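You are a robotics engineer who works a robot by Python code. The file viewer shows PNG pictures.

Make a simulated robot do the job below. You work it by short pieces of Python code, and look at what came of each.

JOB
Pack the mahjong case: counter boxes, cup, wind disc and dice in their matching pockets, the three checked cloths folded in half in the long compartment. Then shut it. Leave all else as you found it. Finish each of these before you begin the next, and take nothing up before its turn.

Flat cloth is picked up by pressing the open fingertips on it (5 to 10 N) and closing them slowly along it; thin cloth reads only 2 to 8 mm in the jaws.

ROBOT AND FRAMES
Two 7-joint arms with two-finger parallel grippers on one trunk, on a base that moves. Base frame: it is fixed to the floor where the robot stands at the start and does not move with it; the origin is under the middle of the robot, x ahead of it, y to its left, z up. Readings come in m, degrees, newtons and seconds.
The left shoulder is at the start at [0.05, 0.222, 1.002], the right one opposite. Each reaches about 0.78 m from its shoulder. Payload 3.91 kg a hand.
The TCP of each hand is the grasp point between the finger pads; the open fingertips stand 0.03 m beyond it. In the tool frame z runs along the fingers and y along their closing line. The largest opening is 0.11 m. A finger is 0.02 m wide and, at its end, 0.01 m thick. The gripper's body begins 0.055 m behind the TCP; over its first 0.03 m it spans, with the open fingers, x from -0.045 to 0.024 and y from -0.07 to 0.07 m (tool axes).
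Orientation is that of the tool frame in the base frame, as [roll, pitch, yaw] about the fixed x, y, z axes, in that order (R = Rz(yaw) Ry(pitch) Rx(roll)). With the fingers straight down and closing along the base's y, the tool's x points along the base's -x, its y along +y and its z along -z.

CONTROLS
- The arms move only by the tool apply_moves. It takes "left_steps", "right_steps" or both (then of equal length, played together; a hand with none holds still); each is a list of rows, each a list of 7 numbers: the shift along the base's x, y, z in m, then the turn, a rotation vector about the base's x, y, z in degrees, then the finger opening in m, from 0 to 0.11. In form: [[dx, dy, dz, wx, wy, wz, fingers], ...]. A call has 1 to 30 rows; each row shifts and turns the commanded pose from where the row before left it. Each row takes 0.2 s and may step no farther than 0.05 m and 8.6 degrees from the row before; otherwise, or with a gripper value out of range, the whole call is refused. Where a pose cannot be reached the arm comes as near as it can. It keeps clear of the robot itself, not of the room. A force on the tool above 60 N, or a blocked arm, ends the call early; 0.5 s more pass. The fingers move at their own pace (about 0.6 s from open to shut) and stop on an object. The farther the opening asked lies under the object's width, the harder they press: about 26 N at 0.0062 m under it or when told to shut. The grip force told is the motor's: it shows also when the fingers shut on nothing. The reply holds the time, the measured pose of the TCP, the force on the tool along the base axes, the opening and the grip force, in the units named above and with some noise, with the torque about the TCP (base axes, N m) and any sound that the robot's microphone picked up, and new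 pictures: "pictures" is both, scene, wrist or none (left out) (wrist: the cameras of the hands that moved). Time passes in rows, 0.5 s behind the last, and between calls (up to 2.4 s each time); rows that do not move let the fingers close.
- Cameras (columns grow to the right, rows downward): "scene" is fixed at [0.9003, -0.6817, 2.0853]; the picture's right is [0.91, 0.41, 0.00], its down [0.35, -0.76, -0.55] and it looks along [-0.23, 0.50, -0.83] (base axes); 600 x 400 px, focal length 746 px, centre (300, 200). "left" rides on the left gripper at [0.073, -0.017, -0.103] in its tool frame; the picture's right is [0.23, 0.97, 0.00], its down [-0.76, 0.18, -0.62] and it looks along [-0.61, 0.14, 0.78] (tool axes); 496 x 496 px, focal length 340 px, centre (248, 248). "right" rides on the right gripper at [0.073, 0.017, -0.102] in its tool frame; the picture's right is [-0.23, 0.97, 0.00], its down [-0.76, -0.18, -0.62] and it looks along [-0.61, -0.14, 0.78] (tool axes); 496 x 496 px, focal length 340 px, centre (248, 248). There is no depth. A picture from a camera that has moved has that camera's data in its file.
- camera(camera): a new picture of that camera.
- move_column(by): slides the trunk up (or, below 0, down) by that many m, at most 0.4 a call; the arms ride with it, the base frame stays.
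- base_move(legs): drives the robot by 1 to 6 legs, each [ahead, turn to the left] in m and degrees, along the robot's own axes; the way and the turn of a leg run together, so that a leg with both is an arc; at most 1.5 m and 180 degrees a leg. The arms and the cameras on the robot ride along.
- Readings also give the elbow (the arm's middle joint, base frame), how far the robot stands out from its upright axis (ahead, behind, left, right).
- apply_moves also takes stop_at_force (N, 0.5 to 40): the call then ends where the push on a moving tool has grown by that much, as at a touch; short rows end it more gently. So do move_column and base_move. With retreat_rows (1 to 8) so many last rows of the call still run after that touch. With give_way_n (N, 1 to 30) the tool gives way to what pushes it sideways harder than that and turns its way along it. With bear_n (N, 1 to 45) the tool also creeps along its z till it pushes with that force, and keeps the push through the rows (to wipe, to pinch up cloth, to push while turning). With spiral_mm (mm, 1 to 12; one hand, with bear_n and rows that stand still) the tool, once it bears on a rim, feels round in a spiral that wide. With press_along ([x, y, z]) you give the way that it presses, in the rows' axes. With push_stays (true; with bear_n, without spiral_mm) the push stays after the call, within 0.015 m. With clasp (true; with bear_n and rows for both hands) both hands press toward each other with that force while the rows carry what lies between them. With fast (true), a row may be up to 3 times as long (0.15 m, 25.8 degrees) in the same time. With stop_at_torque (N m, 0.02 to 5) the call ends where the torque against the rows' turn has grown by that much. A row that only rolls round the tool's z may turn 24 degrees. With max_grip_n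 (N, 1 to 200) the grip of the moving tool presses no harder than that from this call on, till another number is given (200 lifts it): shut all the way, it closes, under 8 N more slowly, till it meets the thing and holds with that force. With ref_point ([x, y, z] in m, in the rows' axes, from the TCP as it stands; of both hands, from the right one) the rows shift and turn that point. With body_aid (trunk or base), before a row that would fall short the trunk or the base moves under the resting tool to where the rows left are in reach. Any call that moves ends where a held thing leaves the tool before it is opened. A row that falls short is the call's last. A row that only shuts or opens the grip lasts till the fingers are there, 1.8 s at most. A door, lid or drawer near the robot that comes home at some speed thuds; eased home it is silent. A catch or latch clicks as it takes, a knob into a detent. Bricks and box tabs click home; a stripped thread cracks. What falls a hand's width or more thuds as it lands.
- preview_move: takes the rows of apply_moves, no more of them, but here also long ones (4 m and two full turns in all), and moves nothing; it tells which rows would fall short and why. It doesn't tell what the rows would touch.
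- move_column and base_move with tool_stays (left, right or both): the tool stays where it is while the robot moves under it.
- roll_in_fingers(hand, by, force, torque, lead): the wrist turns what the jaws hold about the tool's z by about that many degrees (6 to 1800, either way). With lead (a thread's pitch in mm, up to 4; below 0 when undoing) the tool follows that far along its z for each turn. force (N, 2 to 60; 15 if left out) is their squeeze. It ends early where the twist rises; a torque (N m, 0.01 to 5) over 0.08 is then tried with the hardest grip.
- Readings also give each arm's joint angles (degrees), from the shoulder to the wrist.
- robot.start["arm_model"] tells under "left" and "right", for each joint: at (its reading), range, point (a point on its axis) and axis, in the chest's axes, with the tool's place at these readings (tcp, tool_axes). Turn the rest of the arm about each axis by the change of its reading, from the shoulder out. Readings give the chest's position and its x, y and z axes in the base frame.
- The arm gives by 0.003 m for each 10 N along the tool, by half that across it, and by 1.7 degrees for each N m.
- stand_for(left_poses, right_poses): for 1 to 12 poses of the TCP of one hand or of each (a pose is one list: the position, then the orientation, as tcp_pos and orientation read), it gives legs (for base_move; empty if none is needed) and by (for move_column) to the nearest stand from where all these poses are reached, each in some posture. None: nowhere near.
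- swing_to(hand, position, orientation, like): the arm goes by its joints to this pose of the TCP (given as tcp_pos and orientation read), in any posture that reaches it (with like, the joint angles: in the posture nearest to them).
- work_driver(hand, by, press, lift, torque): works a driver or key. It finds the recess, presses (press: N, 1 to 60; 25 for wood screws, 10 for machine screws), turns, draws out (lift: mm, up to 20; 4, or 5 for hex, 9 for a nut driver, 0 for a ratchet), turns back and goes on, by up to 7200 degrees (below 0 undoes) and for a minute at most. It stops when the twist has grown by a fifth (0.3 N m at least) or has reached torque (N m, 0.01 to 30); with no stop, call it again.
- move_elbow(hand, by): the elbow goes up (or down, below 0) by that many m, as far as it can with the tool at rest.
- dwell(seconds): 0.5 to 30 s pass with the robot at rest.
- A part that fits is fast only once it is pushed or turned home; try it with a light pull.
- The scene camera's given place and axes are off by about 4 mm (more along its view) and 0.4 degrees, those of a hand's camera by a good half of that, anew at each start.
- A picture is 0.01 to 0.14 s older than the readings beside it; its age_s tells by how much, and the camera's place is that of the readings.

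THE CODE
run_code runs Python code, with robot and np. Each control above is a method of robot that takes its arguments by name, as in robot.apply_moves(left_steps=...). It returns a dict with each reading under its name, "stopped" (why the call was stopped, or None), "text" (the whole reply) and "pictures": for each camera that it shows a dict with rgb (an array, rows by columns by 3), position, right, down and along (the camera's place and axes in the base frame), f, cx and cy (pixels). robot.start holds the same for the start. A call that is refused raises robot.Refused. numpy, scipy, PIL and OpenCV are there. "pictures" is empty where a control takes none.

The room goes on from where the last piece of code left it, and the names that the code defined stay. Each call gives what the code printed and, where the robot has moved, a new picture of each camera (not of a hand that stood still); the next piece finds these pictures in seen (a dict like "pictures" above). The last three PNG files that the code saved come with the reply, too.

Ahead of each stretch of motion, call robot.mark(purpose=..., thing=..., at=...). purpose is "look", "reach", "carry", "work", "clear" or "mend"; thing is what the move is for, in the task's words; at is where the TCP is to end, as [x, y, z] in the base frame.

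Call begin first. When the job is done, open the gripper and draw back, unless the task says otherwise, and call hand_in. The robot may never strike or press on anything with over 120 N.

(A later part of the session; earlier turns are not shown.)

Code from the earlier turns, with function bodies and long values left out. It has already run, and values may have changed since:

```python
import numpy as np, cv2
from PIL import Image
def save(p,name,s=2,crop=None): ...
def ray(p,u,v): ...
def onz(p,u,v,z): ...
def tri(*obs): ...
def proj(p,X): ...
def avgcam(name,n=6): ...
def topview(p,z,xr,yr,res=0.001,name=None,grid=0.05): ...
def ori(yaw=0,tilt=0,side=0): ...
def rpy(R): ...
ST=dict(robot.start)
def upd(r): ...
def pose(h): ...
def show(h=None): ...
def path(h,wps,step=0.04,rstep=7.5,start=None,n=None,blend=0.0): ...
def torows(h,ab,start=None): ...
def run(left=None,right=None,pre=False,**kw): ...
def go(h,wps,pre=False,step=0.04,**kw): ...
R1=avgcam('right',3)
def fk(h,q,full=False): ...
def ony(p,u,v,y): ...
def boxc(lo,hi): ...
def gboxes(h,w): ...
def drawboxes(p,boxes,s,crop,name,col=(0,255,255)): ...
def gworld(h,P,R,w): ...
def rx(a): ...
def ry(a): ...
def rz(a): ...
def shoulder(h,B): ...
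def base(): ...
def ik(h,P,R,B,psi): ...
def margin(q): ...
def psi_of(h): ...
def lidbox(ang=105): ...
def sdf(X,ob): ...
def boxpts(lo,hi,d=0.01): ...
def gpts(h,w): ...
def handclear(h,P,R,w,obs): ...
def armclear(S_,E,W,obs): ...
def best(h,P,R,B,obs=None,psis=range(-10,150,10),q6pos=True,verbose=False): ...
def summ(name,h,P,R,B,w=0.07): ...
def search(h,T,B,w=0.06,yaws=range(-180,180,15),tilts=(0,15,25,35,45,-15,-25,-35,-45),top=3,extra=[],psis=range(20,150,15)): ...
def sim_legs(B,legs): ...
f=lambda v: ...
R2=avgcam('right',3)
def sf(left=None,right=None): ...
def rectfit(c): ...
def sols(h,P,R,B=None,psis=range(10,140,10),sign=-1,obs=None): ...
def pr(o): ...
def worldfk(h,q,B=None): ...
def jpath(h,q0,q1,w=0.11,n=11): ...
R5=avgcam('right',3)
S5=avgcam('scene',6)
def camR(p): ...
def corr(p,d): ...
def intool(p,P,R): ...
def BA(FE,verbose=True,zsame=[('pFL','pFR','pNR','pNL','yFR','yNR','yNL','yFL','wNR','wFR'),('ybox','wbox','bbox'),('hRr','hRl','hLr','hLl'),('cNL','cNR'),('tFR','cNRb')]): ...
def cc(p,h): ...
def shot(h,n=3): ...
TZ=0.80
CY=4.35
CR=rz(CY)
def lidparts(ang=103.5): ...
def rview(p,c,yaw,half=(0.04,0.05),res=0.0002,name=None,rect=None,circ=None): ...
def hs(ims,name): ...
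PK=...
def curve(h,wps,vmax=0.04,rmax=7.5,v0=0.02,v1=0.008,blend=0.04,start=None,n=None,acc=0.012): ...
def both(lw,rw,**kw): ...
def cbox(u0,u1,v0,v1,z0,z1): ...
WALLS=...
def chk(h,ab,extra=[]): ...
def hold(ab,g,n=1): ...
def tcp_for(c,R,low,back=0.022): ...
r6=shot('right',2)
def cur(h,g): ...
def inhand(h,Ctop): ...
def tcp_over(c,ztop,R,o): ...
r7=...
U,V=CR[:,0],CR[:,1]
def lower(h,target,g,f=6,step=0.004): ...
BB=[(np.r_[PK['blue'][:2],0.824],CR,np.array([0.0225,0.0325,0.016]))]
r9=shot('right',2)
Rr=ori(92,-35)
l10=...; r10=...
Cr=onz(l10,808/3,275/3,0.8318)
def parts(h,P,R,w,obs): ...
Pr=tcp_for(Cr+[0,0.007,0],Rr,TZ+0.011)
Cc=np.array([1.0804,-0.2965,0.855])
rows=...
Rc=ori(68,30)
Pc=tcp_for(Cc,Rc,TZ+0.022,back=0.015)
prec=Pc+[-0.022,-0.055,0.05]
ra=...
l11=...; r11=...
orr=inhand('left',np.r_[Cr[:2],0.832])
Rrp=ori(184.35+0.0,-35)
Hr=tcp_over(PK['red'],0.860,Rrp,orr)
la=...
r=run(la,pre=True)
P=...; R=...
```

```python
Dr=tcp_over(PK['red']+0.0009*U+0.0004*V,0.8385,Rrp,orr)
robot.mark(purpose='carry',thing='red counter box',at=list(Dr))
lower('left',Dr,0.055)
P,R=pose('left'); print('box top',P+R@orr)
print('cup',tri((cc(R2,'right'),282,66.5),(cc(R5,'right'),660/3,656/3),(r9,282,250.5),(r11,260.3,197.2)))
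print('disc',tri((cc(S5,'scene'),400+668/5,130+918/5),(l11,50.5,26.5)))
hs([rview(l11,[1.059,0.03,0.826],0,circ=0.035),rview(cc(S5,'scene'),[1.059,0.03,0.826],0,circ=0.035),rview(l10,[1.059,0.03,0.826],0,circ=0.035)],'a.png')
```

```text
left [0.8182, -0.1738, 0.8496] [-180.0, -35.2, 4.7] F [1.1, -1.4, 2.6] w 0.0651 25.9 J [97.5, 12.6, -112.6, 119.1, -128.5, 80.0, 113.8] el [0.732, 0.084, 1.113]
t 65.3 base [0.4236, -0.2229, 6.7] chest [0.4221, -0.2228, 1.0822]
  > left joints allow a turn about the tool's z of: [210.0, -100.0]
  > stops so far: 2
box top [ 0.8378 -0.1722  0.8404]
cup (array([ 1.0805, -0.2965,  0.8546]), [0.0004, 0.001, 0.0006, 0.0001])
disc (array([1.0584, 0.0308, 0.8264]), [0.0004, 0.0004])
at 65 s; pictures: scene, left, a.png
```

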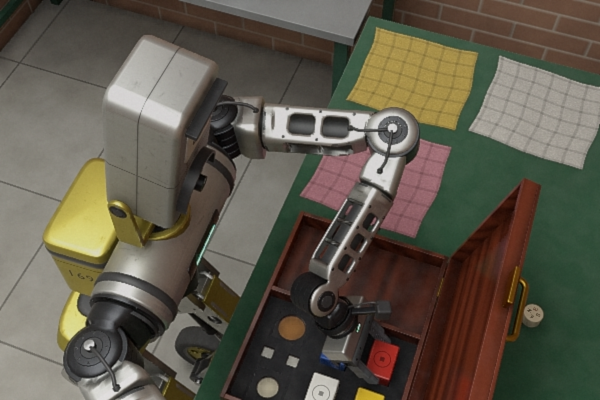

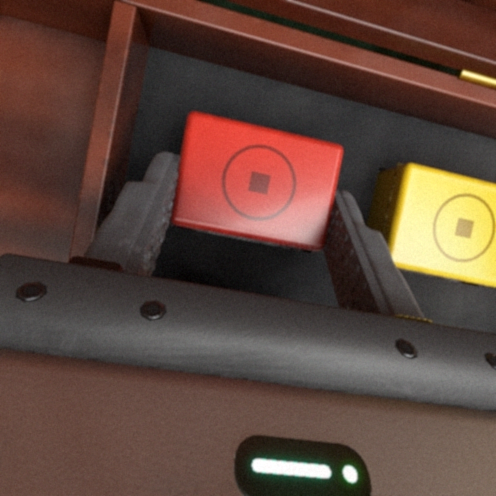

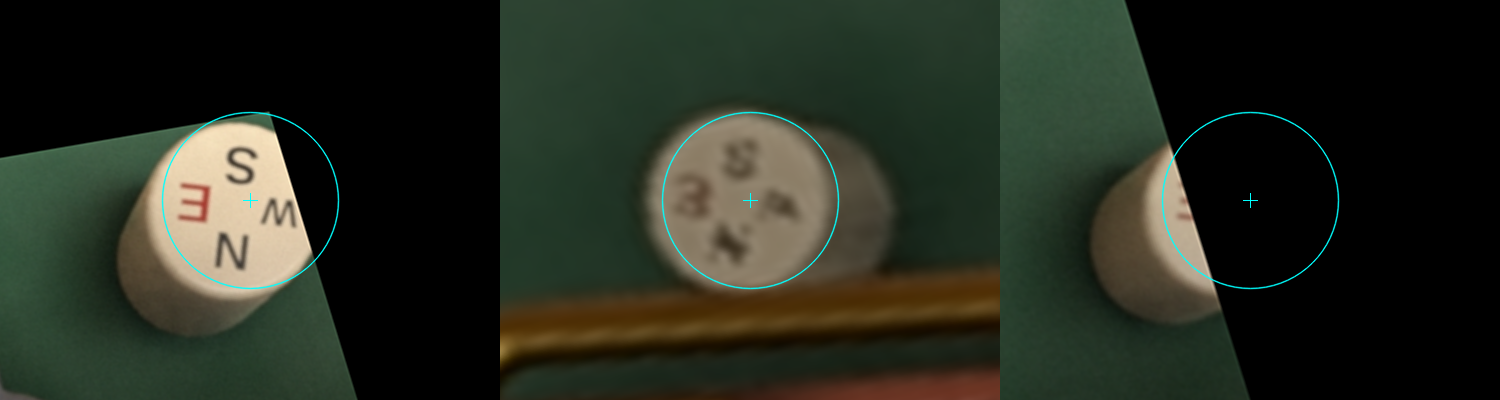

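```python
BB.append((np.r_[PK['red'][:2],0.824],CR,np.array([0.0225,0.0325,0.016])))
P,R=pose('left')
Cc=np.array([1.0805,-0.2965,0.8546]); Pc=tcp_for(Cc,Rc,TZ+0.022,back=0.015)
park=np.array([0.76,0.12,0.97])
la=[(P+[0,0,0.0005],R,0.075)]*3+curve('left',[(P+[-0.003,0,0.06],R,0.075),([0.78,-0.04,0.95],ori(165,-30),0.06),(park,ori(130,-25))],start=(P,R,0.075),v0=0.012,vmax=0.045)
ra=cur('right',0.07)*7+curve('right',[(Pc+[-0.006,-0.016,0.018],Rc,0.07),(Pc,)],vmax=0.025,v0=0.012,v1=0.005)
chk('left',la,BB[:3]); chk('right',ra); r=run(la,ra,pre=True)
if 'every row' in r['text']:
    robot.mark(purpose='reach',thing='cup',at=list(Pc))
    run(la,ra); show()
    r12=shot('right',2); l13=shot('left',3); S6=shot('scene',4); save(S6,'s.png',5,(220,270,460,400))
```

```text
left 15 rows; lid 0.055 at 3, walls 0.007 at 0
right 12 rows; lid 0.019 at 8, walls 0.096 at 11
15 rows: every row is in reach
left [0.7598, 0.1195, 0.9685] [-180.0, -24.9, -50.0] F [-0.6, 1.8, -1.0] w 0.0603 0.2 J [115.4, 86.1, -104.0, 121.4, -73.7, 75.5, -21.4] el [0.4499, 0.302, 1.095]
right [1.0773, -0.3036, 0.8525] [-179.8, 29.9, -112.2] F [-0.2, -2.1, 1.0] w 0.0702 0.0 J [91.1, 24.5, -109.6, 49.1, 125.8, -54.2, -48.0] el [0.786, -0.512, 1.081]
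t 69.0 base [0.4236, -0.2229, 6.7] chest [0.4223, -0.2228, 1.0818]
  > left joints allow a turn about the tool's z of: [150.0, -190.0]
  > right joints allow a turn about the tool's z of: [230.0, -120.0]
  > stops so far: 2
at 69 s; pictures: scene, right, left, s.png
```

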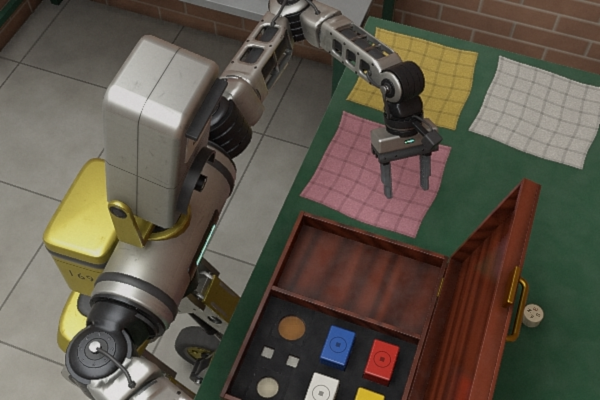

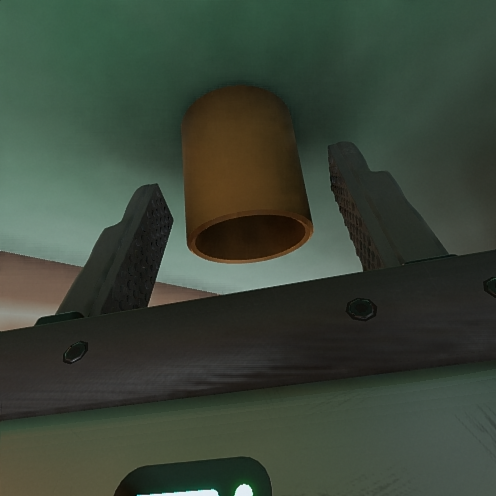

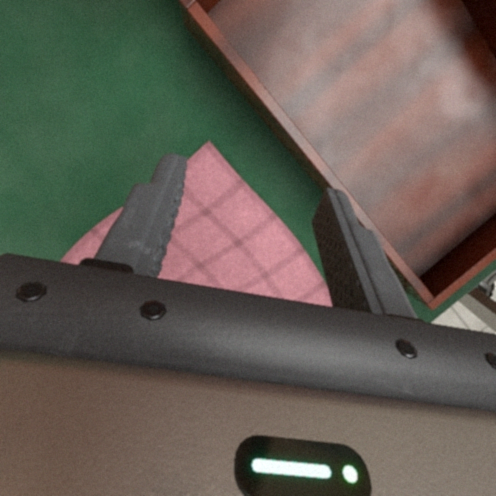

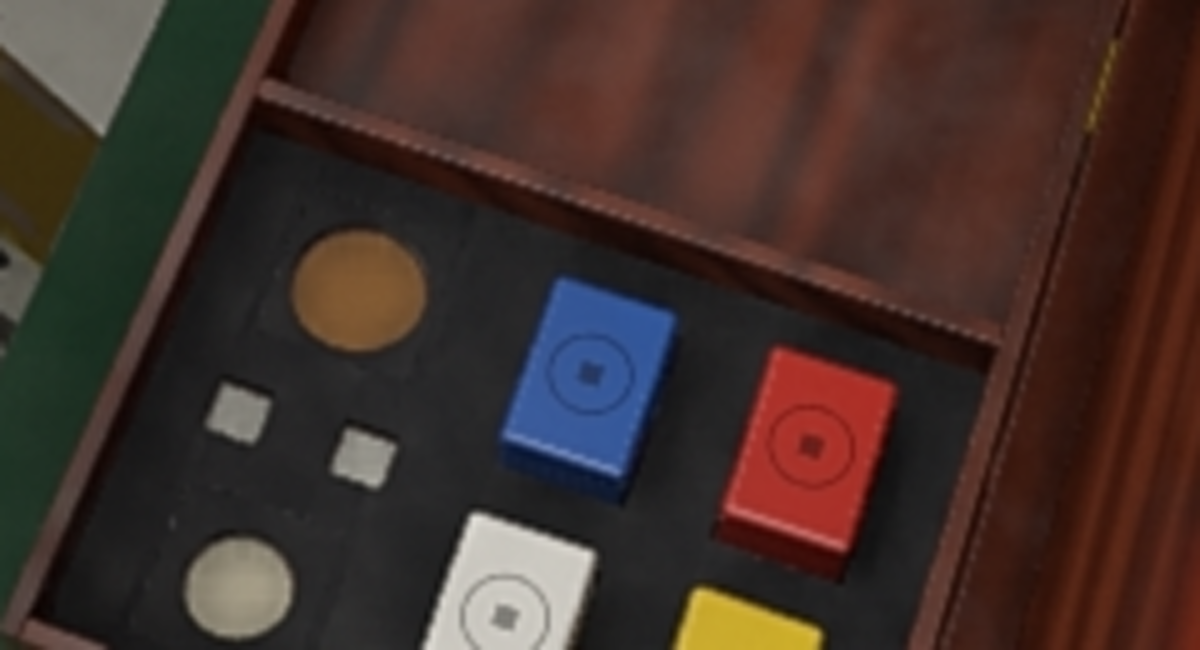

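```python
run(right=cur('right',0.038)); show('right')
oc=inhand('right',Cc); print(oc)
Rcp=ori(105,30); Hc=tcp_over(PK['cup'],0.816+0.0546+0.012,Rcp,oc); P,R=pose('right')
ra=curve('right',[(P+[-0.012,-0.04,0.035],Rc,0.038),([1.0,-0.44,0.915],ori(70,30)),([0.86,-0.43,0.93],ori(85,30)),([0.70,-0.23,0.93],Rcp),(Hc+[0,0,0.03],),(Hc,)],v0=0.012,vmax=0.045)
chk('right',ra,BB); r=run(right=ra,pre=True)
if 'every row' in r['text'] and ST['right_grip_width']>0.042:
    robot.mark(purpose='carry',thing='cup',at=list(Hc))
    run(right=ra); show('right')
    r13=shot('right',2); P,R=pose('right'); save(r13,'r.png',3,(60,0,440,300))
    hs([rview(r13,P+R@oc,105,circ=0.047),rview(r13,P+R@oc-[0,0,0.0546],105,circ=0.047),rview(r13,PK['cup'],105,circ=0.051)],'a.png')
```

```text
right [1.0775, -0.3039, 0.8528] [-179.7, 29.9, -111.7] F [0.1, -2.2, 1.2] w 0.0462 20.6 J [91.0, 24.4, -109.3, 48.6, 125.9, -54.6, -48.8] el [0.787, -0.511, 1.08]
t 69.6 base [0.4236, -0.2229, 6.7] chest [0.4223, -0.2228, 1.0818]
  > right joints allow a turn about the tool's z of: [230.0, -120.0]
  > stops so far: 2
[-0.0078  0.      0.0024]
right 18 rows; lid 0.023 at 1, walls 0.028 at 17
18 rows: every row is in reach
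right [0.6657, -0.1818, 0.8801] [179.7, 30.3, -75.2] F [-0.8, -0.1, 2.1] w 0.0465 21.3 J [108.6, 26.9, -116.2, 136.0, 83.7, -36.0, 10.8] el [0.771, -0.526, 1.1611]
t 73.6 base [0.4236, -0.2229, 6.7] chest [0.4224, -0.2228, 1.0823]
  > right joints allow a turn about the tool's z of: [160.0, -360.0]
  > stops so far: 2
at 74 s; pictures: scene, right, r.png, a.png
```

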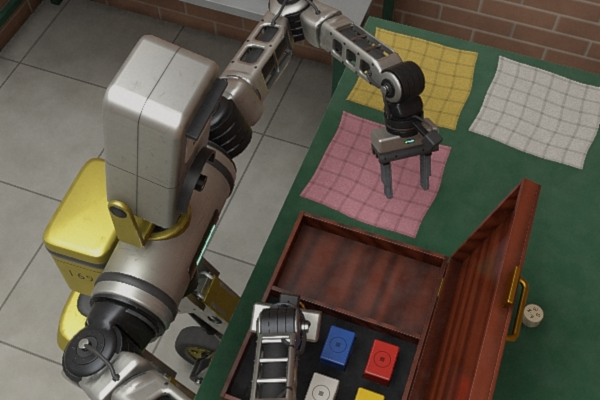

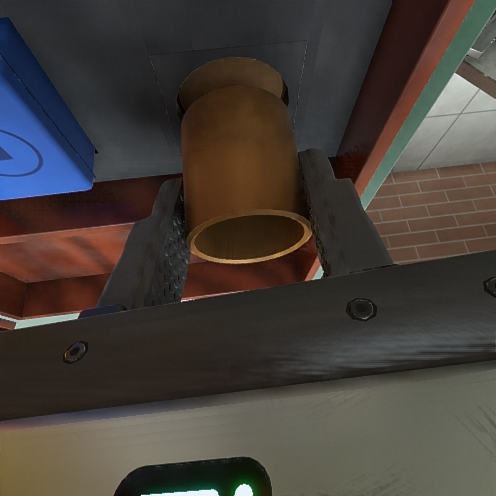

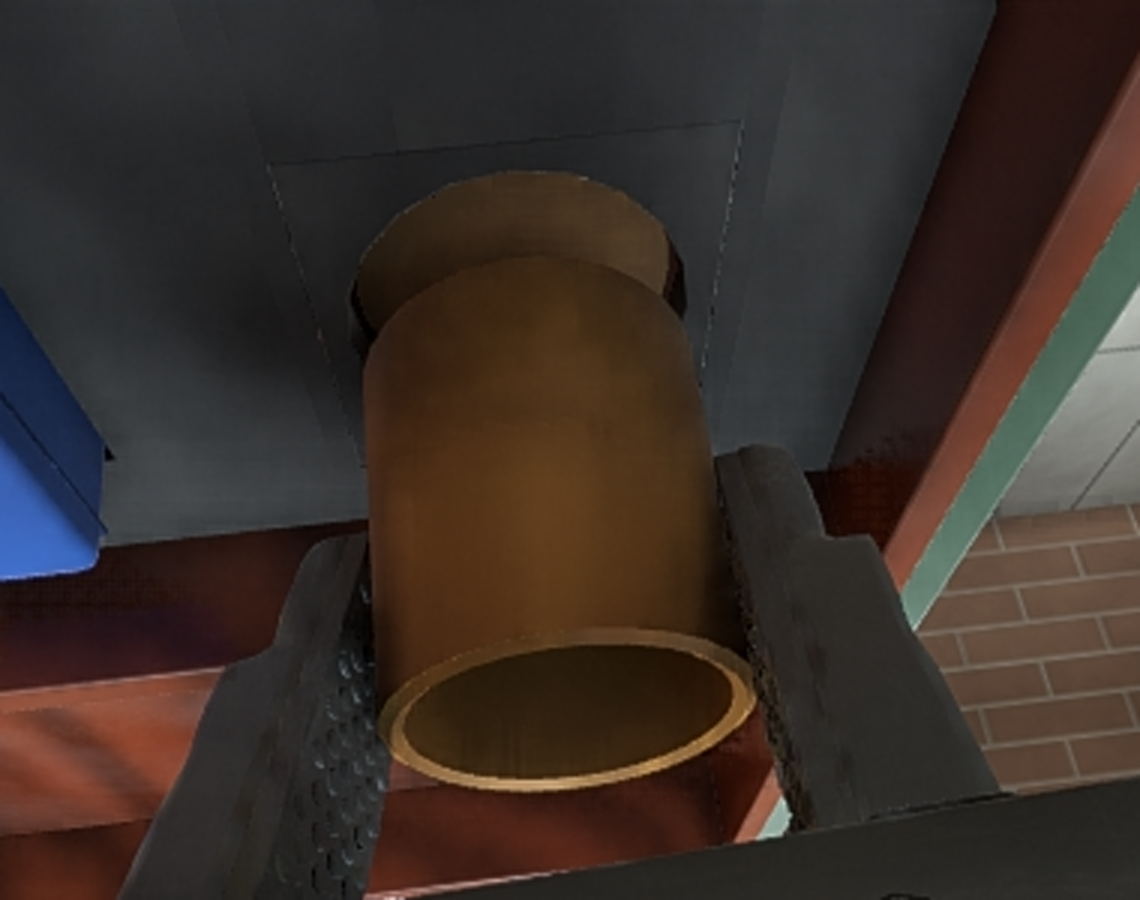

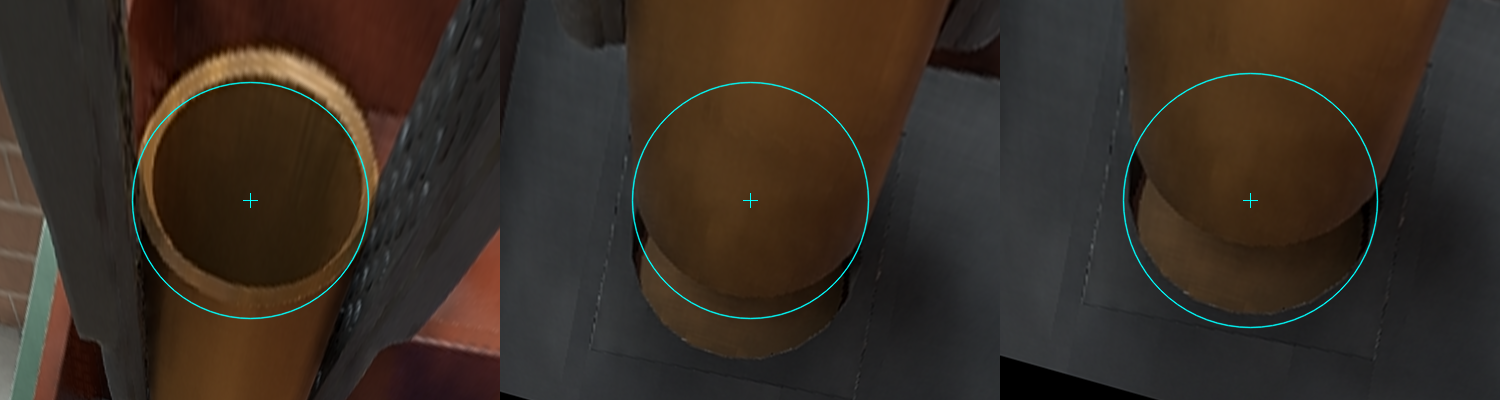

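```python
def drawpts(p,curves,s,crop,col=(0,255,255)):
    im=np.asarray(p['rgb']).astype(np.uint8)[crop[1]:crop[3],crop[0]:crop[2]]
    im=cv2.resize(im,None,fx=s,fy=s,interpolation=cv2.INTER_CUBIC)
    im=np.clip((im/255.)**0.7*255,0,255).astype(np.uint8)
    for C in curves:
        for c in C:
            uv=(proj(p,c)-crop[:2])*s; cv2.circle(im,tuple(int(round(v*16)) for v in uv),20,col,-1,cv2.LINE_AA,4)
    return im
def circ(c,r,n=48): t=np.linspace(0,2*np.pi,n,endpoint=False); return np.array(c)+r*np.stack([np.cos(t),np.sin(t),0*t],1)
C2=P+R@oc
hs([drawpts(r12,[circ(Cc,0.0232),circ(Cc-[0,0,0.0546],0.0232)],4,(160,40,330,280)),drawpts(r13,[circ(C2,0.0232),circ(C2-[0,0,0.0546],0.0232),circ(PK['cup'],0.025)],4,(160,40,330,280))],'a.png')
```

```text
at 74 s; pictures: a.png
```

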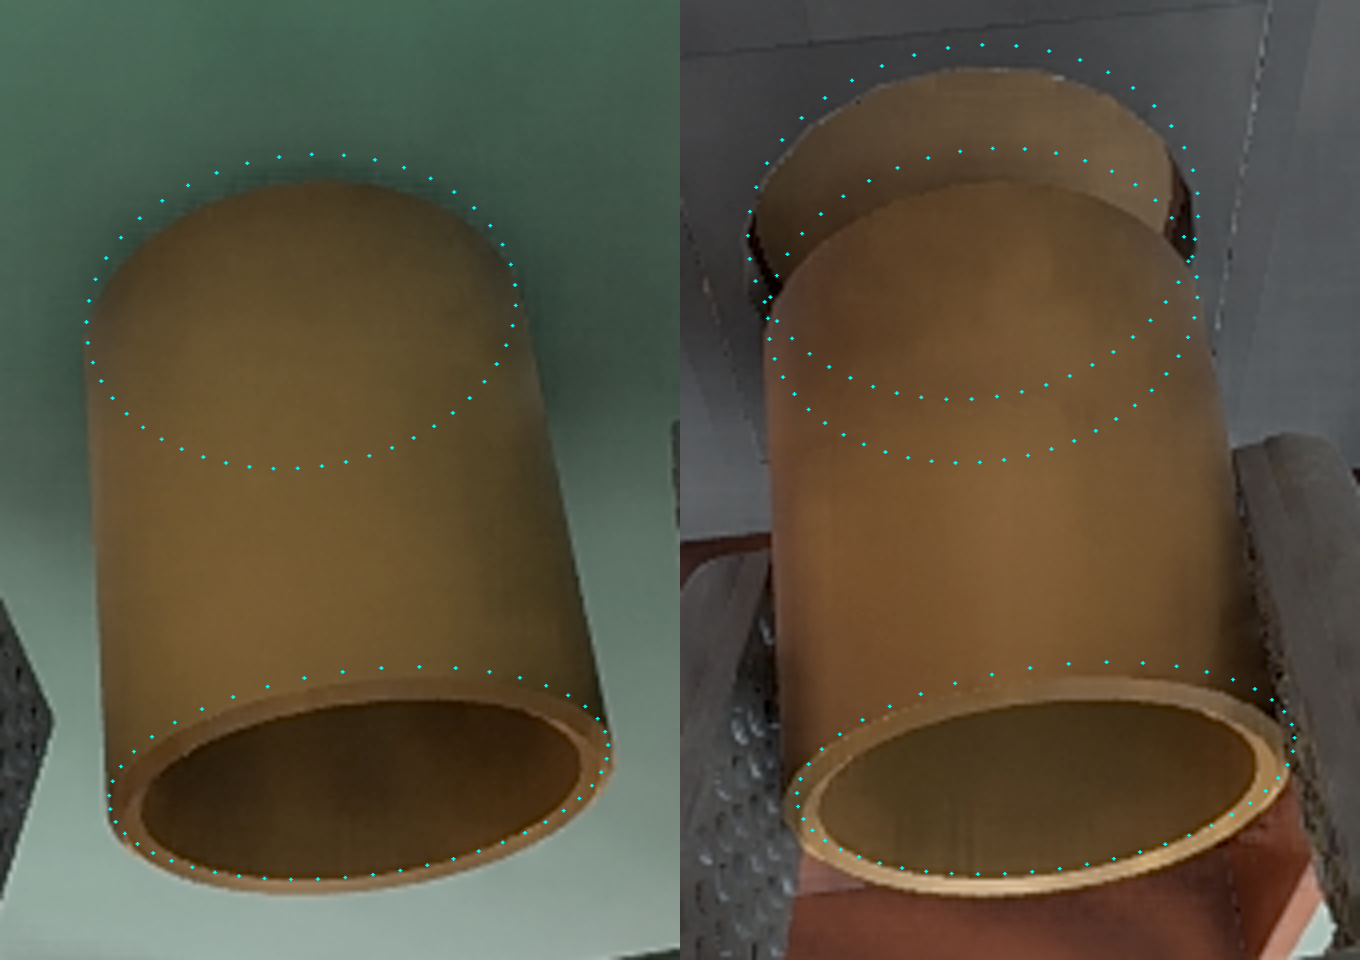

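```python
Dc=tcp_over(PK['cup']-0.0007*rz(105)[:,0],0.808+0.0546-0.0015,Rcp,oc)
robot.mark(purpose='carry',thing='cup',at=list(Dc))
lower('right',Dc,0.038)
P,R=pose('right'); print('cup bottom',P+R@oc-[0,0,0.0546])
print('dice',tri((cc(R1,'right'),220+96/5,725/5),(r10,71.5,260.5)),onz(cc(R1,'right'),220+258/5,865/5,0.816),onz(r6,323,49.5,0.816))
r14=shot('right',2)
hs([rview(cc(R1,'right'),[0.77,-0.457,0.816],0,half=(0.025,0.025),res=0.000125,rect=(0.016,0.016)),rview(r10,[0.868,-0.417,0.816],0,half=(0.025,0.025),res=0.000125,rect=(0.016,0.016)),rview(r6,[0.868,-0.417,0.816],0,half=(0.025,0.025),res=0.000125,rect=(0.016,0.016)),rview(cc(R1,'right'),[0.868,-0.417,0.816],0,half=(0.025,0.025),res=0.000125,rect=(0.016,0.016))],'a.png')
```

```text
right [0.6658, -0.1824, 0.8609] [180.0, 30.3, -75.0] F [0.6, -1.2, 5.5] w 0.0465 20.8 J [106.3, 25.9, -118.8, 135.5, 77.7, -34.8, 13.5] el [0.776, -0.521, 1.15]
t 75.1 base [0.4236, -0.2229, 6.7] chest [0.4222, -0.2229, 1.0818]
  > right joints allow a turn about the tool's z of: [170.0, -350.0]
  > stops so far: 2
cup bottom [ 0.6637 -0.1747  0.8082]
dice (array([ 0.8244, -0.4346,  0.807 ]), [0.0445, 0.0445]) [ 0.8701 -0.4169  0.816 ] [ 0.8707 -0.4146  0.816 ]
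at 75 s; pictures: scene, right, a.png
```

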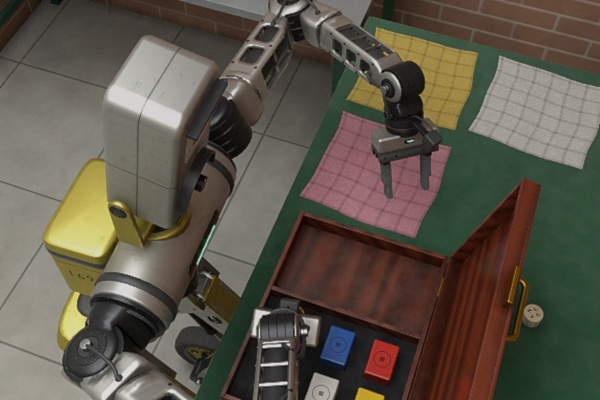

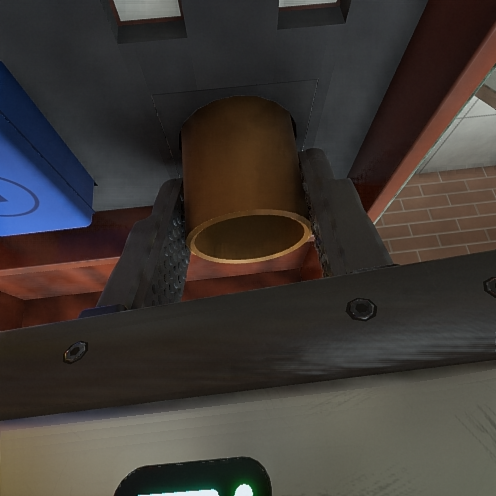

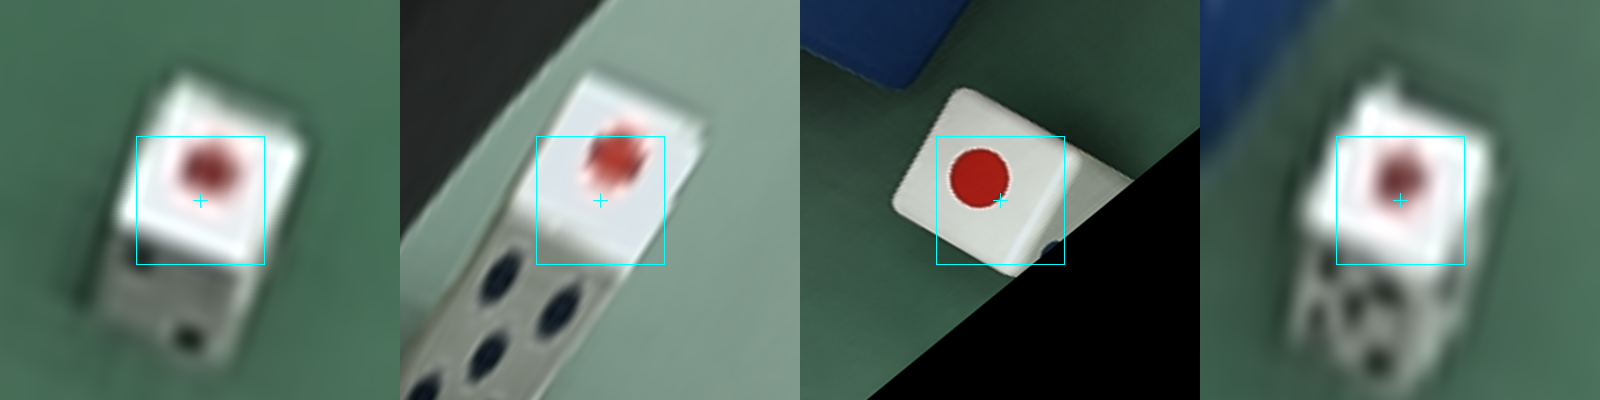

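```python
CUP=[(np.r_[PK['cup'][:2],0.836],CR,np.array([0.0235,0.0235,0.028]))]
Cd=np.array([1.0578,0.0325,0.8255]); DA=np.array([0.7725,-0.4585,0.8175]); DB=np.array([0.870,-0.4155,0.8175])
def discsearch(B):
    res=[]
    for yaw in range(90,150,5):
        for t in (-20,-25,-30,-35,-40):
            R=ori(yaw,t); P=tcp_for(Cd,R,TZ+0.010); d=np.linalg.norm(P-0.19*R[:,2]-shoulder('left',B))
            if d>0.572: continue
            hc=handclear('left',P,R,0.052,lidparts()); o=best('left',P,R,B,psis=[75])
            if o: res.append((round(float(min(hc,o[0][2])),3),yaw,t,round(float(d),3),round(float(hc),3)))
    res.sort(reverse=True); return res[:3]
for B in [base(),(0.4236,-0.223,0,1.08),(0.4236,-0.223,-6,1.08),(0.40,0.05,-5,1.08),(0.40,0.1,-10,1.08),(0.38,0.14,-20,1.08),(0.36,0.16,-25,1.08)]:
    print(B,discsearch(B)); sl,sr=shoulder('left',B),shoulder('right',B)
    print('   disc pocket',np.linalg.norm(PK['disc'][:2]-sl[:2]).round(3),'dice',[np.linalg.norm(x[:2]-sr[:2]).round(3) for x in (DA,DB,PK['d1'],PK['d2'])])
```

```text
(0.4236, -0.2229, 6.7, 1.0818) [(0.022, 120, -40, 0.57, 0.022), (0.015, 125, -35, 0.562, 0.017), (0.015, 125, -40, 0.559, 0.015)]
   disc pocket 0.373 dice [np.float64(0.274), np.float64(0.371), np.float64(0.249), np.float64(0.282)]
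(0.4236, -0.223, 0, 1.08) [(0.034, 110, -40, 0.569, 0.034), (0.028, 115, -40, 0.558, 0.028), (0.024, 115, -35, 0.558, 0.028)]
   disc pocket 0.354 dice [np.float64(0.299), np.float64(0.398), np.float64(0.271), np.float64(0.305)]
(0.4236, -0.223, -6, 1.08) [(0.038, 105, -40, 0.561, 0.038), (0.034, 110, -40, 0.55, 0.034), (0.031, 110, -35, 0.548, 0.034)]
   disc pocket 0.336 dice [np.float64(0.323), np.float64(0.421), np.float64(0.289), np.float64(0.325)]
(0.4, 0.05, -5, 1.08) [(0.038, 105, -40, 0.571, 0.038), (0.034, 110, -35, 0.566, 0.034), (0.034, 110, -40, 0.56, 0.034)]
   disc pocket 0.596 dice [np.float64(0.444), np.float64(0.501), np.float64(0.221), np.float64(0.267)]
(0.4, 0.1, -10, 1.08) [(0.039, 105, -35, 0.568, 0.039), (0.038, 105, -40, 0.562, 0.038), (0.034, 110, -30, 0.568, 0.034)]
   disc pocket 0.631 dice [np.float64(0.49), np.float64(0.542), np.float64(0.256), np.float64(0.299)]
(0.38, 0.14, -20, 1.08) [(0.044, 100, -40, 0.564, 0.044), (0.043, 100, -35, 0.569, 0.043), (0.039, 105, -30, 0.568, 0.039)]
   disc pocket 0.648 dice [np.float64(0.563), np.float64(0.615), np.float64(0.328), np.float64(0.37)]
(0.36, 0.16, -25, 1.08) [(0.044, 100, -40, 0.57, 0.044), (0.039, 105, -35, 0.567, 0.039), (0.038, 105, -40, 0.56, 0.038)]
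   disc pocket 0.657 dice [np.float64(0.608), np.float64(0.661), np.float64(0.374), np.float64(0.416)]
at 75 s; pictures: none, as the robot has not moved
```

```python
def allclear(h,P,R,w,psi=75,B=None):
    B=B or base(); d=np.linalg.norm(P-0.19*R[:,2]-shoulder(h,B)); hc=handclear(h,P,R,w,lidparts())
    s=ik(h,P,R,B,psi); ac=armclear(*s[0][1:],lidparts()) if s else -1
    return round(float(d),3),round(float(hc),3),round(float(ac),3)
Rd=ori(119,-40); Pd=tcp_for(Cd,Rd,TZ+0.010); print(Pd,allclear('left',Pd,Rd,0.052),parts('left',Pd,Rd,0.052,lidparts()))
for y in (0.07,0.09,0.11,0.14,0.17):
    res=[]
    for x in np.arange(0.96,1.06,0.005):
        for yaw in range(100,135,5):
            R=ori(yaw,-40); P=np.array([x,y,Pd[2]+0.028]); d,hc,ac=allclear('left',P,R,0.052)
            if d<0.571: res.append((min(hc,ac),round(x,3),yaw,d))
    res.sort(reverse=True); print(y,res[:2])
for yaw in (119,150,184,220):
    R=ori(yaw,-40); P=tcp_for(PK['disc'],R,0.818); print(yaw,handclear('left',P,R,0.046,WALLS+BB+CUP),np.linalg.norm(P-0.19*R[:,2]-shoulder('left',base()))); pr(sols('left',P,R,sign=1,psis=[40,60,80],obs=lidparts()+CUP))
```

```text
[1.0509 0.0449 0.8394] (0.572, 0.023, 0.029) [0.097, 0.154, 0.07, 0.132, 0.023, 0.07, 0.034, 0.08]
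0.07 [(0.023, np.float64(1.055), 125, 0.567), (0.022, np.float64(1.06), 130, 0.562)]
0.09 [(0.032, np.float64(1.06), 130, 0.568), (0.028, np.float64(1.055), 130, 0.563)]
0.11 [(0.039, np.float64(1.055), 130, 0.57), (0.036, np.float64(1.05), 130, 0.565)]
0.14 [(0.057, np.float64(0.995), 110, 0.569), (0.055, np.float64(0.99), 110, 0.565)]
0.17 [(0.077, np.float64(0.99), 115, 0.568), (0.075, np.float64(1.005), 120, 0.57)]
119 0.006588237819253292 0.2546638023545339
   40 2 0.091 [ 122.  -10. -129.  136. -162.   43.  122.] [ 0.707 -0.033  1.223]
   60 12 0.091 [ 107.    1. -122.  136. -152.   50.   98.] [0.735 0.025 1.157]
   80 17 0.091 [  90.    9. -113.  136. -147.   60.   78.] [0.738 0.068 1.077]
150 0.0078027574433630325 0.2679534628670149
   60 7 0.116 [ 107.  -16. -117.  134. -137.   77.  128.] [ 0.728 -0.063  1.157]
   80 14 0.109 [  90.   -9. -112.  134. -143.   89.  113.] [ 0.744 -0.025  1.077]
184 0.004209897863435672 0.3314595473506224
220 0.0028687678994774868 0.41288382929959416
at 75 s; pictures: none, as the robot has not moved
```

```python
for yaw in (90,70,50,30,10):
    R=ori(yaw,-40); P=tcp_for(PK['disc'],R,0.818); print(yaw,'walls %.3f boxes %.3f cup %.3f'%tuple(handclear('left',P,R,0.046,o) for o in (WALLS,BB,CUP)),np.linalg.norm(P-0.19*R[:,2]-shoulder('left',base()))); pr(sols('left',P,R,sign=1,psis=[60,80],obs=lidparts()+CUP))
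DISC=[(np.r_[PK['disc'][:2],0.821],CR,np.array([0.018,0.018,0.013]))]
for nm,c,yaws in (('A',DA,(-25,65)),('B',DB,(-31,59)),('d1',PK['d1'],(4.35,94.35)),('d2',PK['d2'],(4.35,94.35))):
    for yaw in yaws:
        for t in (0,10):
            R=ori(yaw,t); P=tcp_for(c,R,0.8095 if len(nm)==1 else 0.8175,back=0.026)
            print(nm,yaw,t,'clear %.3f'%handclear('right',P,R,0.026 if len(nm)==2 else 0.035,WALLS+BB+CUP+DISC+lidparts()),[(a,b,list(q[3:])) for a,b,c_,q,_ in sols('right',P,R,psis=[60,80]) if q[0]>0])
```

```text
90 walls 0.018 boxes 0.029 cup 0.006 0.29059780445559785
   60 23 0.087 [ 107.   11. -124.  128. -130.   21.   47.] [0.727 0.075 1.156]
   80 37 0.087 [  90.   19. -110.  128. -119.   36.   25.] [0.724 0.114 1.077]
70 walls 0.018 boxes 0.024 cup 0.007 0.3321382882355302
   60 24 0.091 [ 106.   11. -123.  119.  -64.   19.  -35.] [0.728 0.076 1.152]
   80 39 0.091 [  90.   18. -108.  119.  -83.   36.  -24.] [0.725 0.111 1.076]
50 walls 0.010 boxes 0.021 cup 0.010 0.3779305041342267
   60 26 0.106 [ 104.    7. -121.  108.  -37.   35.  -76.] [0.734 0.055 1.145]
   80 36 0.106 [  90.   13. -107.  108.  -61.   48.  -59.] [0.734 0.087 1.074]
30 walls 0.007 boxes 0.021 cup 0.013 0.4219858886468216
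   60 23 0.101 [ 102.   -0. -120.   96.  -31.   53.  -95.] [0.74  0.021 1.136]
   80 29 0.101 [  89.    6. -106.   96.  -52.   63.  -82.] [0.742 0.048 1.071]
10 walls 0.006 boxes 0.021 cup 0.038 0.4602034071098474
   60 15 0.089 [ 100.   -8. -119.   85.  -32.   69. -109.] [ 0.741 -0.022  1.126]
   80 20 0.089 [  88.   -3. -105.   85.  -49.   78.  -99.] [0.745 0.002 1.067]
A -25 0 clear 0.071 [(80, 30, [np.float64(131.0), np.float64(84.0), np.float64(-77.0), np.float64(90.0)])]
A -25 10 clear 0.064 [(80, 28, [np.float64(138.0), np.float64(71.0), np.float64(-78.0), np.float64(100.0)])]
A 65 0 clear 0.084 [(80, 30, [np.float64(131.0), np.float64(84.0), np.float64(-77.0), np.float64(-0.0)])]
A 65 10 clear 0.097 [(80, 16, [np.float64(133.0), np.float64(84.0), np.float64(-67.0), np.float64(-7.0)])]
B -31 0 clear 0.033 [(60, 11, [np.float64(108.0), np.float64(101.0), np.float64(-61.0), np.float64(89.0)]), (80, 38, [np.float64(108.0), np.float64(89.0), np.float64(-77.0), np.float64(91.0)])]
B -31 10 clear 0.033 [(60, 11, [np.float64(116.0), np.float64(87.0), np.float64(-62.0), np.float64(103.0)]), (80, 36, [np.float64(116.0), np.float64(77.0), np.float64(-79.0), np.float64(100.0)])]
B 59 0 clear 0.055 [(60, 11, [np.float64(108.0), np.float64(101.0), np.float64(-61.0), np.float64(-1.0)]), (80, 38, [np.float64(108.0), np.float64(89.0), np.float64(-77.0), np.float64(1.0)])]
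B 59 10 clear 0.059 [(60, 5, [np.float64(113.0), np.float64(100.0), np.float64(-50.0), np.float64(-3.0)]), (80, 38, [np.float64(113.0), np.float64(88.0), np.float64(-67.0), np.float64(-2.0)])]
d1 4.35 0 clear 0.005 [(60, 30, [np.float64(137.0), np.float64(90.0), np.float64(-59.0), np.float64(123.0)]), (80, 38, [np.float64(137.0), np.float64(84.0), np.float64(-77.0), np.float64(122.0)])]
d1 4.35 10 clear 0.005 [(60, 28, [np.float64(141.0), np.float64(79.0), np.float64(-65.0), np.float64(138.0)]), (80, 31, [np.float64(141.0), np.float64(74.0), np.float64(-84.0), np.float64(134.0)])]
d1 94.35 0 clear 0.007 [(60, 30, [np.float64(137.0), np.float64(90.0), np.float64(-59.0), np.float64(33.0)]), (80, 38, [np.float64(137.0), np.float64(84.0), np.float64(-77.0), np.float64(32.0)])]
d1 94.35 10 clear 0.007 [(60, 26, [np.float64(143.0), np.float64(79.0), np.float64(-50.0), np.float64(36.0)]), (80, 40, [np.float64(143.0), np.float64(76.0), np.float64(-69.0), np.float64(31.0)])]
d2 4.35 0 clear 0.004 [(60, 28, [np.float64(130.0), np.float64(94.0), np.float64(-59.0), np.float64(111.0)]), (80, 38, [np.float64(130.0), np.float64(86.0), np.float64(-77.0), np.float64(111.0)])]
d2 4.35 10 clear 0.004 [(60, 29, [np.float64(135.0), np.float64(81.0), np.float64(-64.0), np.float64(125.0)]), (80, 33, [np.float64(135.0), np.float64(75.0), np.float64(-82.0), np.float64(121.0)])]
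d2 94.35 0 clear 0.021 [(60, 28, [np.float64(130.0), np.float64(94.0), np.float64(-59.0), np.float64(21.0)]), (80, 38, [np.float64(130.0), np.float64(86.0), np.float64(-77.0), np.float64(21.0)])]
d2 94.35 10 clear 0.020 [(60, 24, [np.float64(135.0), np.float64(87.0), np.float64(-49.0), np.float64(21.0)]), (80, 41, [np.float64(135.0), np.float64(81.0), np.float64(-68.0), np.float64(18.0)])]
at 75 s; pictures: none, as the robot has not moved
```

```python
P,R=pose('right')
RA=ori(65,0); PA=tcp_for(DA,RA,0.809); preA=PA+[0,0,0.06]
ra=[(P+[0,0,0.0005],R,0.058)]*3+curve('right',[(P+[0.004,-0.012,0.06],R,0.058),([0.72,-0.30,0.94],ori(90,15),0.04),(preA+[0,0.01,0.025],RA,0.035),(preA,)],start=(P,R,0.058),v0=0.012,vmax=0.045)
pred=np.array([1.04,0.098,0.872]); Rpd=ori(124,-40)
la=cur('left',0.052)*3+curve('left',[([0.86,0.19,0.92],ori(118,-35),0.052),([0.985,0.16,0.88],ori(115,-40)),(pred,Rpd)],vmax=0.04)
chk('right',ra,BB); print([allclear('left',P,R,g) for P,R,g in la[3:]]); r=run(la,ra,pre=True)
if 'every row' in r['text']:
    robot.mark(purpose='reach',thing='wind disc',at=list(pred))
    run(la,ra); show()
    r15=shot('right',2); l15=shot('left',4)
    hs([rview(l15,Cd,0,circ=0.036,half=(0.03,0.03),res=0.00015),rview(r15,DA,65,rect=(0.0175,0.0175),half=(0.03,0.03),res=0.00015)],'a.png')
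```

```text
right 14 rows; lid 0.132 at 9, walls 0.013 at 0
[(0.344, 0.102, 0.207), (0.379, 0.094, 0.199), (0.418, 0.095, 0.197), (0.456, 0.086, 0.195), (0.485, 0.071, 0.182), (0.511, 0.059, 0.167), (0.539, 0.054, 0.155), (0.556, 0.056, 0.133), (0.559, 0.032, 0.106), (0.562, 0.028, 0.087), (0.563, 0.026, 0.076)]
14 rows: every row is in reach
left [1.0401, 0.0979, 0.8719] [179.7, -40.0, -56.0] F [-1.4, 1.7, -1.7] w 0.0522 0.1 J [88.8, 32.3, -107.1, 39.1, -38.1, 60.3, -71.4] el [0.69, 0.175, 1.072]
right [0.7722, -0.4587, 0.8975] [179.7, 0.0, -115.0] F [-0.6, -0.7, 2.7] w 0.0354 0.0 J [119.4, 72.7, -121.5, 131.7, 94.5, -82.1, -2.2] el [0.625, -0.704, 1.126]
t 78.8 base [0.4236, -0.2229, 6.7] chest [0.4224, -0.2229, 1.0835]
  > left joints allow a turn about the tool's z of: [100.0, -250.0]
  > right joints allow a turn about the tool's z of: [170.0, -170.0]
  > stops so far: 2
at 79 s; pictures: scene, right, left, a.png
```

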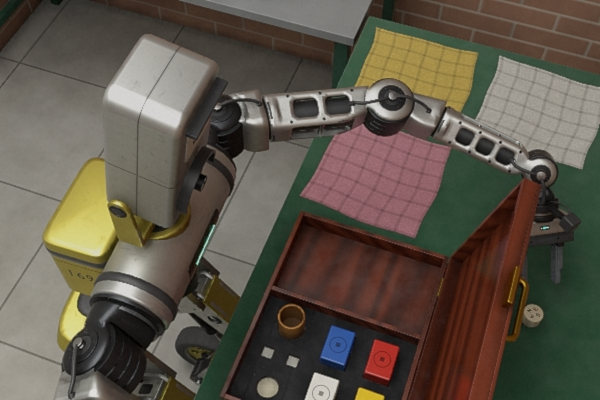

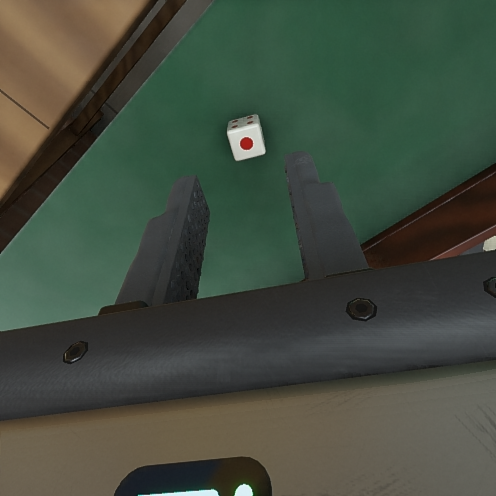

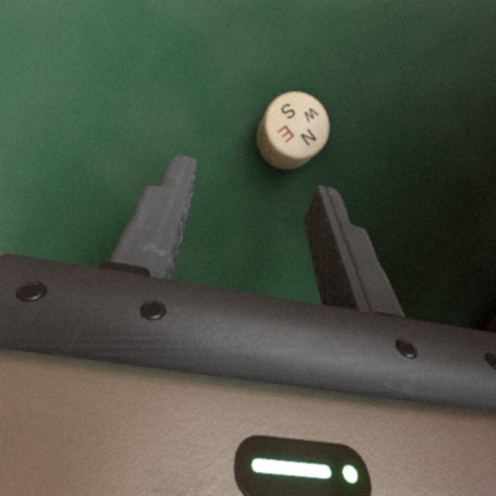

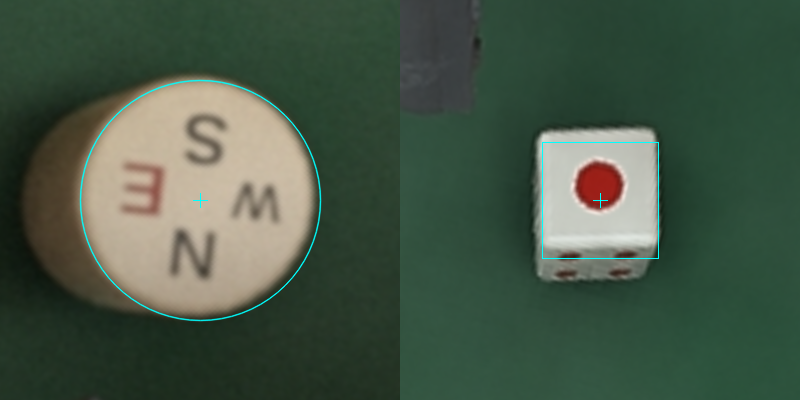

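```python
Cd=np.array([1.0584,0.0328,0.8255]); DA=onz(r15,246.3,143.5,0.818); print(DA)
Rd=ori(121,-40); Pd=tcp_for(Cd,Rd,TZ+0.010)
la=curve('left',[(Pd+[-0.004,0.012,0.022],ori(123,-40),0.052),(Pd,Rd)],vmax=0.022,v0=0.012,v1=0.005)
print([allclear('left',P,R,g) for P,R,g in la]); r=run(la,pre=True)
if 'every row' in r['text']:
    robot.mark(purpose='reach',thing='wind disc',at=list(Pd))
    run(la); show('left'); l16=shot('left',3)
    run(left=cur('left',0.027)); show('left'); l17=shot('left',3)
    hs([rview(l16,Cd,121,circ=0.0355,half=(0.03,0.04),res=0.00015),rview(l17,Cd,121,circ=0.0355,half=(0.03,0.04),res=0.00015)],'a.png')
```

```text
[ 0.7732 -0.4567  0.818 ]
[(0.563, 0.018, 0.062), (0.561, 0.015, 0.045), (0.565, 0.018, 0.033), (0.569, 0.021, 0.029)]
4 rows: every row is in reach
left [1.0505, 0.0449, 0.8385] [179.9, -40.0, -59.0] F [-1.4, -1.4, -0.8] w 0.0522 0.0 J [84.6, 25.5, -105.8, 35.9, -38.7, 57.4, -72.5] el [0.707, 0.145, 1.052]
t 80.0 base [0.4236, -0.2229, 6.7] chest [0.4224, -0.2228, 1.0833]
  > left joints allow a turn about the tool's z of: [100.0, -250.0]
  > stops so far: 2
left [1.0513, 0.0454, 0.8388] [179.9, -40.0, -59.0] F [-1.8, -0.7, -0.1] w 0.0342 18.5 J [84.5, 25.2, -105.7, 35.2, -38.6, 57.7, -72.7] el [0.708, 0.144, 1.052]
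t 80.6 base [0.4236, -0.2229, 6.7] chest [0.4222, -0.2227, 1.0833]
  > left joints allow a turn about the tool's z of: [100.0, -250.0]
  > stops so far: 2
at 81 s; pictures: scene, left, a.png
```

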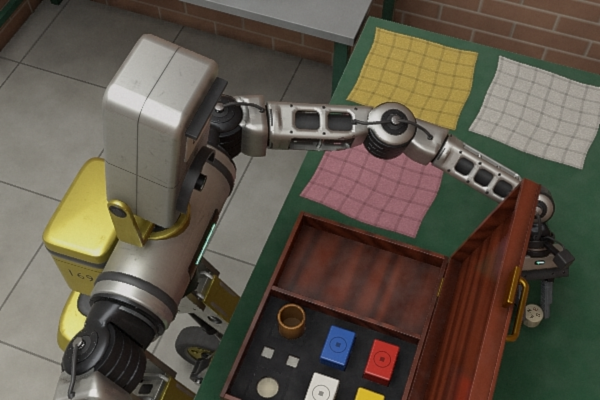

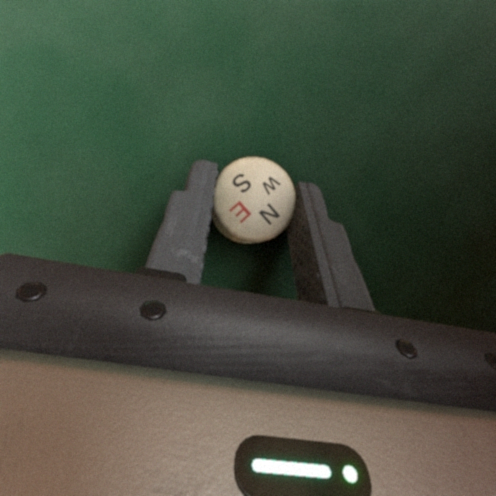

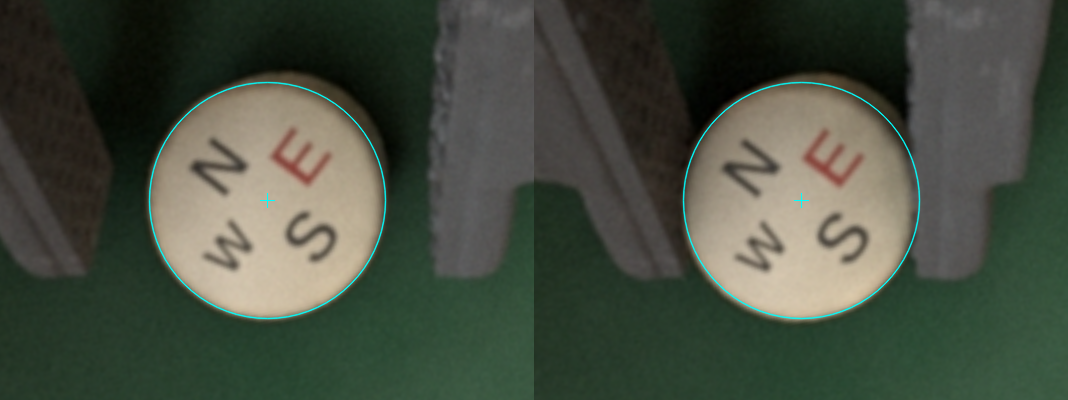

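```python
od=inhand('left',Cd); print(od); P,R=pose('left')
Rdp=ori(45,-40); Hd=tcp_over(PK['disc'],0.816+0.0255+0.012,Rdp,od)
la=curve('left',[(P+[0.0,0.025,0.02],ori(125,-40),0.027),([1.035,0.115,0.875],ori(124,-40)),([0.975,0.175,0.895],ori(115,-40)),([0.82,0.15,0.93],ori(100,-40)),([0.75,-0.05,0.935],ori(70,-40)),(Hd+[0.008,0.01,0.06],Rdp),(Hd,)],v0=0.012,vmax=0.045)
print([allclear('left',P,R,g) for P,R,g in la]); chk('left',la,BB+CUP); r=run(la,pre=True)
if 'every row' in r['text']:
    robot.mark(purpose='carry',thing='wind disc',at=list(Hd))
    run(la); show('left'); l18=shot('left',4); P,R=pose('left')
    hs([rview(l18,P+R@od,CY,circ=0.0355,half=(0.05,0.05),res=0.0002),rview(l18,PK['disc'],CY,circ=0.039,half=(0.05,0.05),res=0.0002),rview(l18,PK['d1'],CY,rect=(0.0205,0.0205),half=(0.05,0.05),res=0.0002)],'a.png')
```

```text
[0.0025 0.     0.0195]
[(0.567, 0.021, 0.04), (0.564, 0.022, 0.062), (0.562, 0.033, 0.097), (0.557, 0.056, 0.133), (0.545, 0.067, 0.161), (0.517, 0.059, 0.17), (0.485, 0.06, 0.176), (0.454, 0.062, 0.185), (0.427, 0.061, 0.174), (0.404, 0.054, 0.146), (0.383, 0.051, 0.12), (0.365, 0.061, 0.103), (0.352, 0.072, 0.098), (0.344, 0.083, 0.103), (0.342, 0.093, 0.109), (0.346, 0.105, 0.114), (0.357, 0.117, 0.121), (0.373, 0.127, 0.127), (0.381, 0.128, 0.128), (0.384, 0.126, 0.126), (0.386, 0.125, 0.125)]
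left 21 rows; lid 0.021 at 0, walls 0.019 at 20
21 rows: every row is in reach
left [0.6819, -0.2843, 0.8669] [-179.8, -39.9, -135.1] F [-0.9, -0.8, -2.3] w 0.0342 25.3 J [93.4, 11.4, -106.6, 105.8, -53.6, 50.8, -65.9] el [0.735, 0.077, 1.094]
t 85.2 base [0.4236, -0.2229, 6.7] chest [0.4224, -0.2228, 1.0816]
  > left joints allow a turn about the tool's z of: [110.0, -310.0]
  > stops so far: 2
at 85 s; pictures: scene, left, a.png
```

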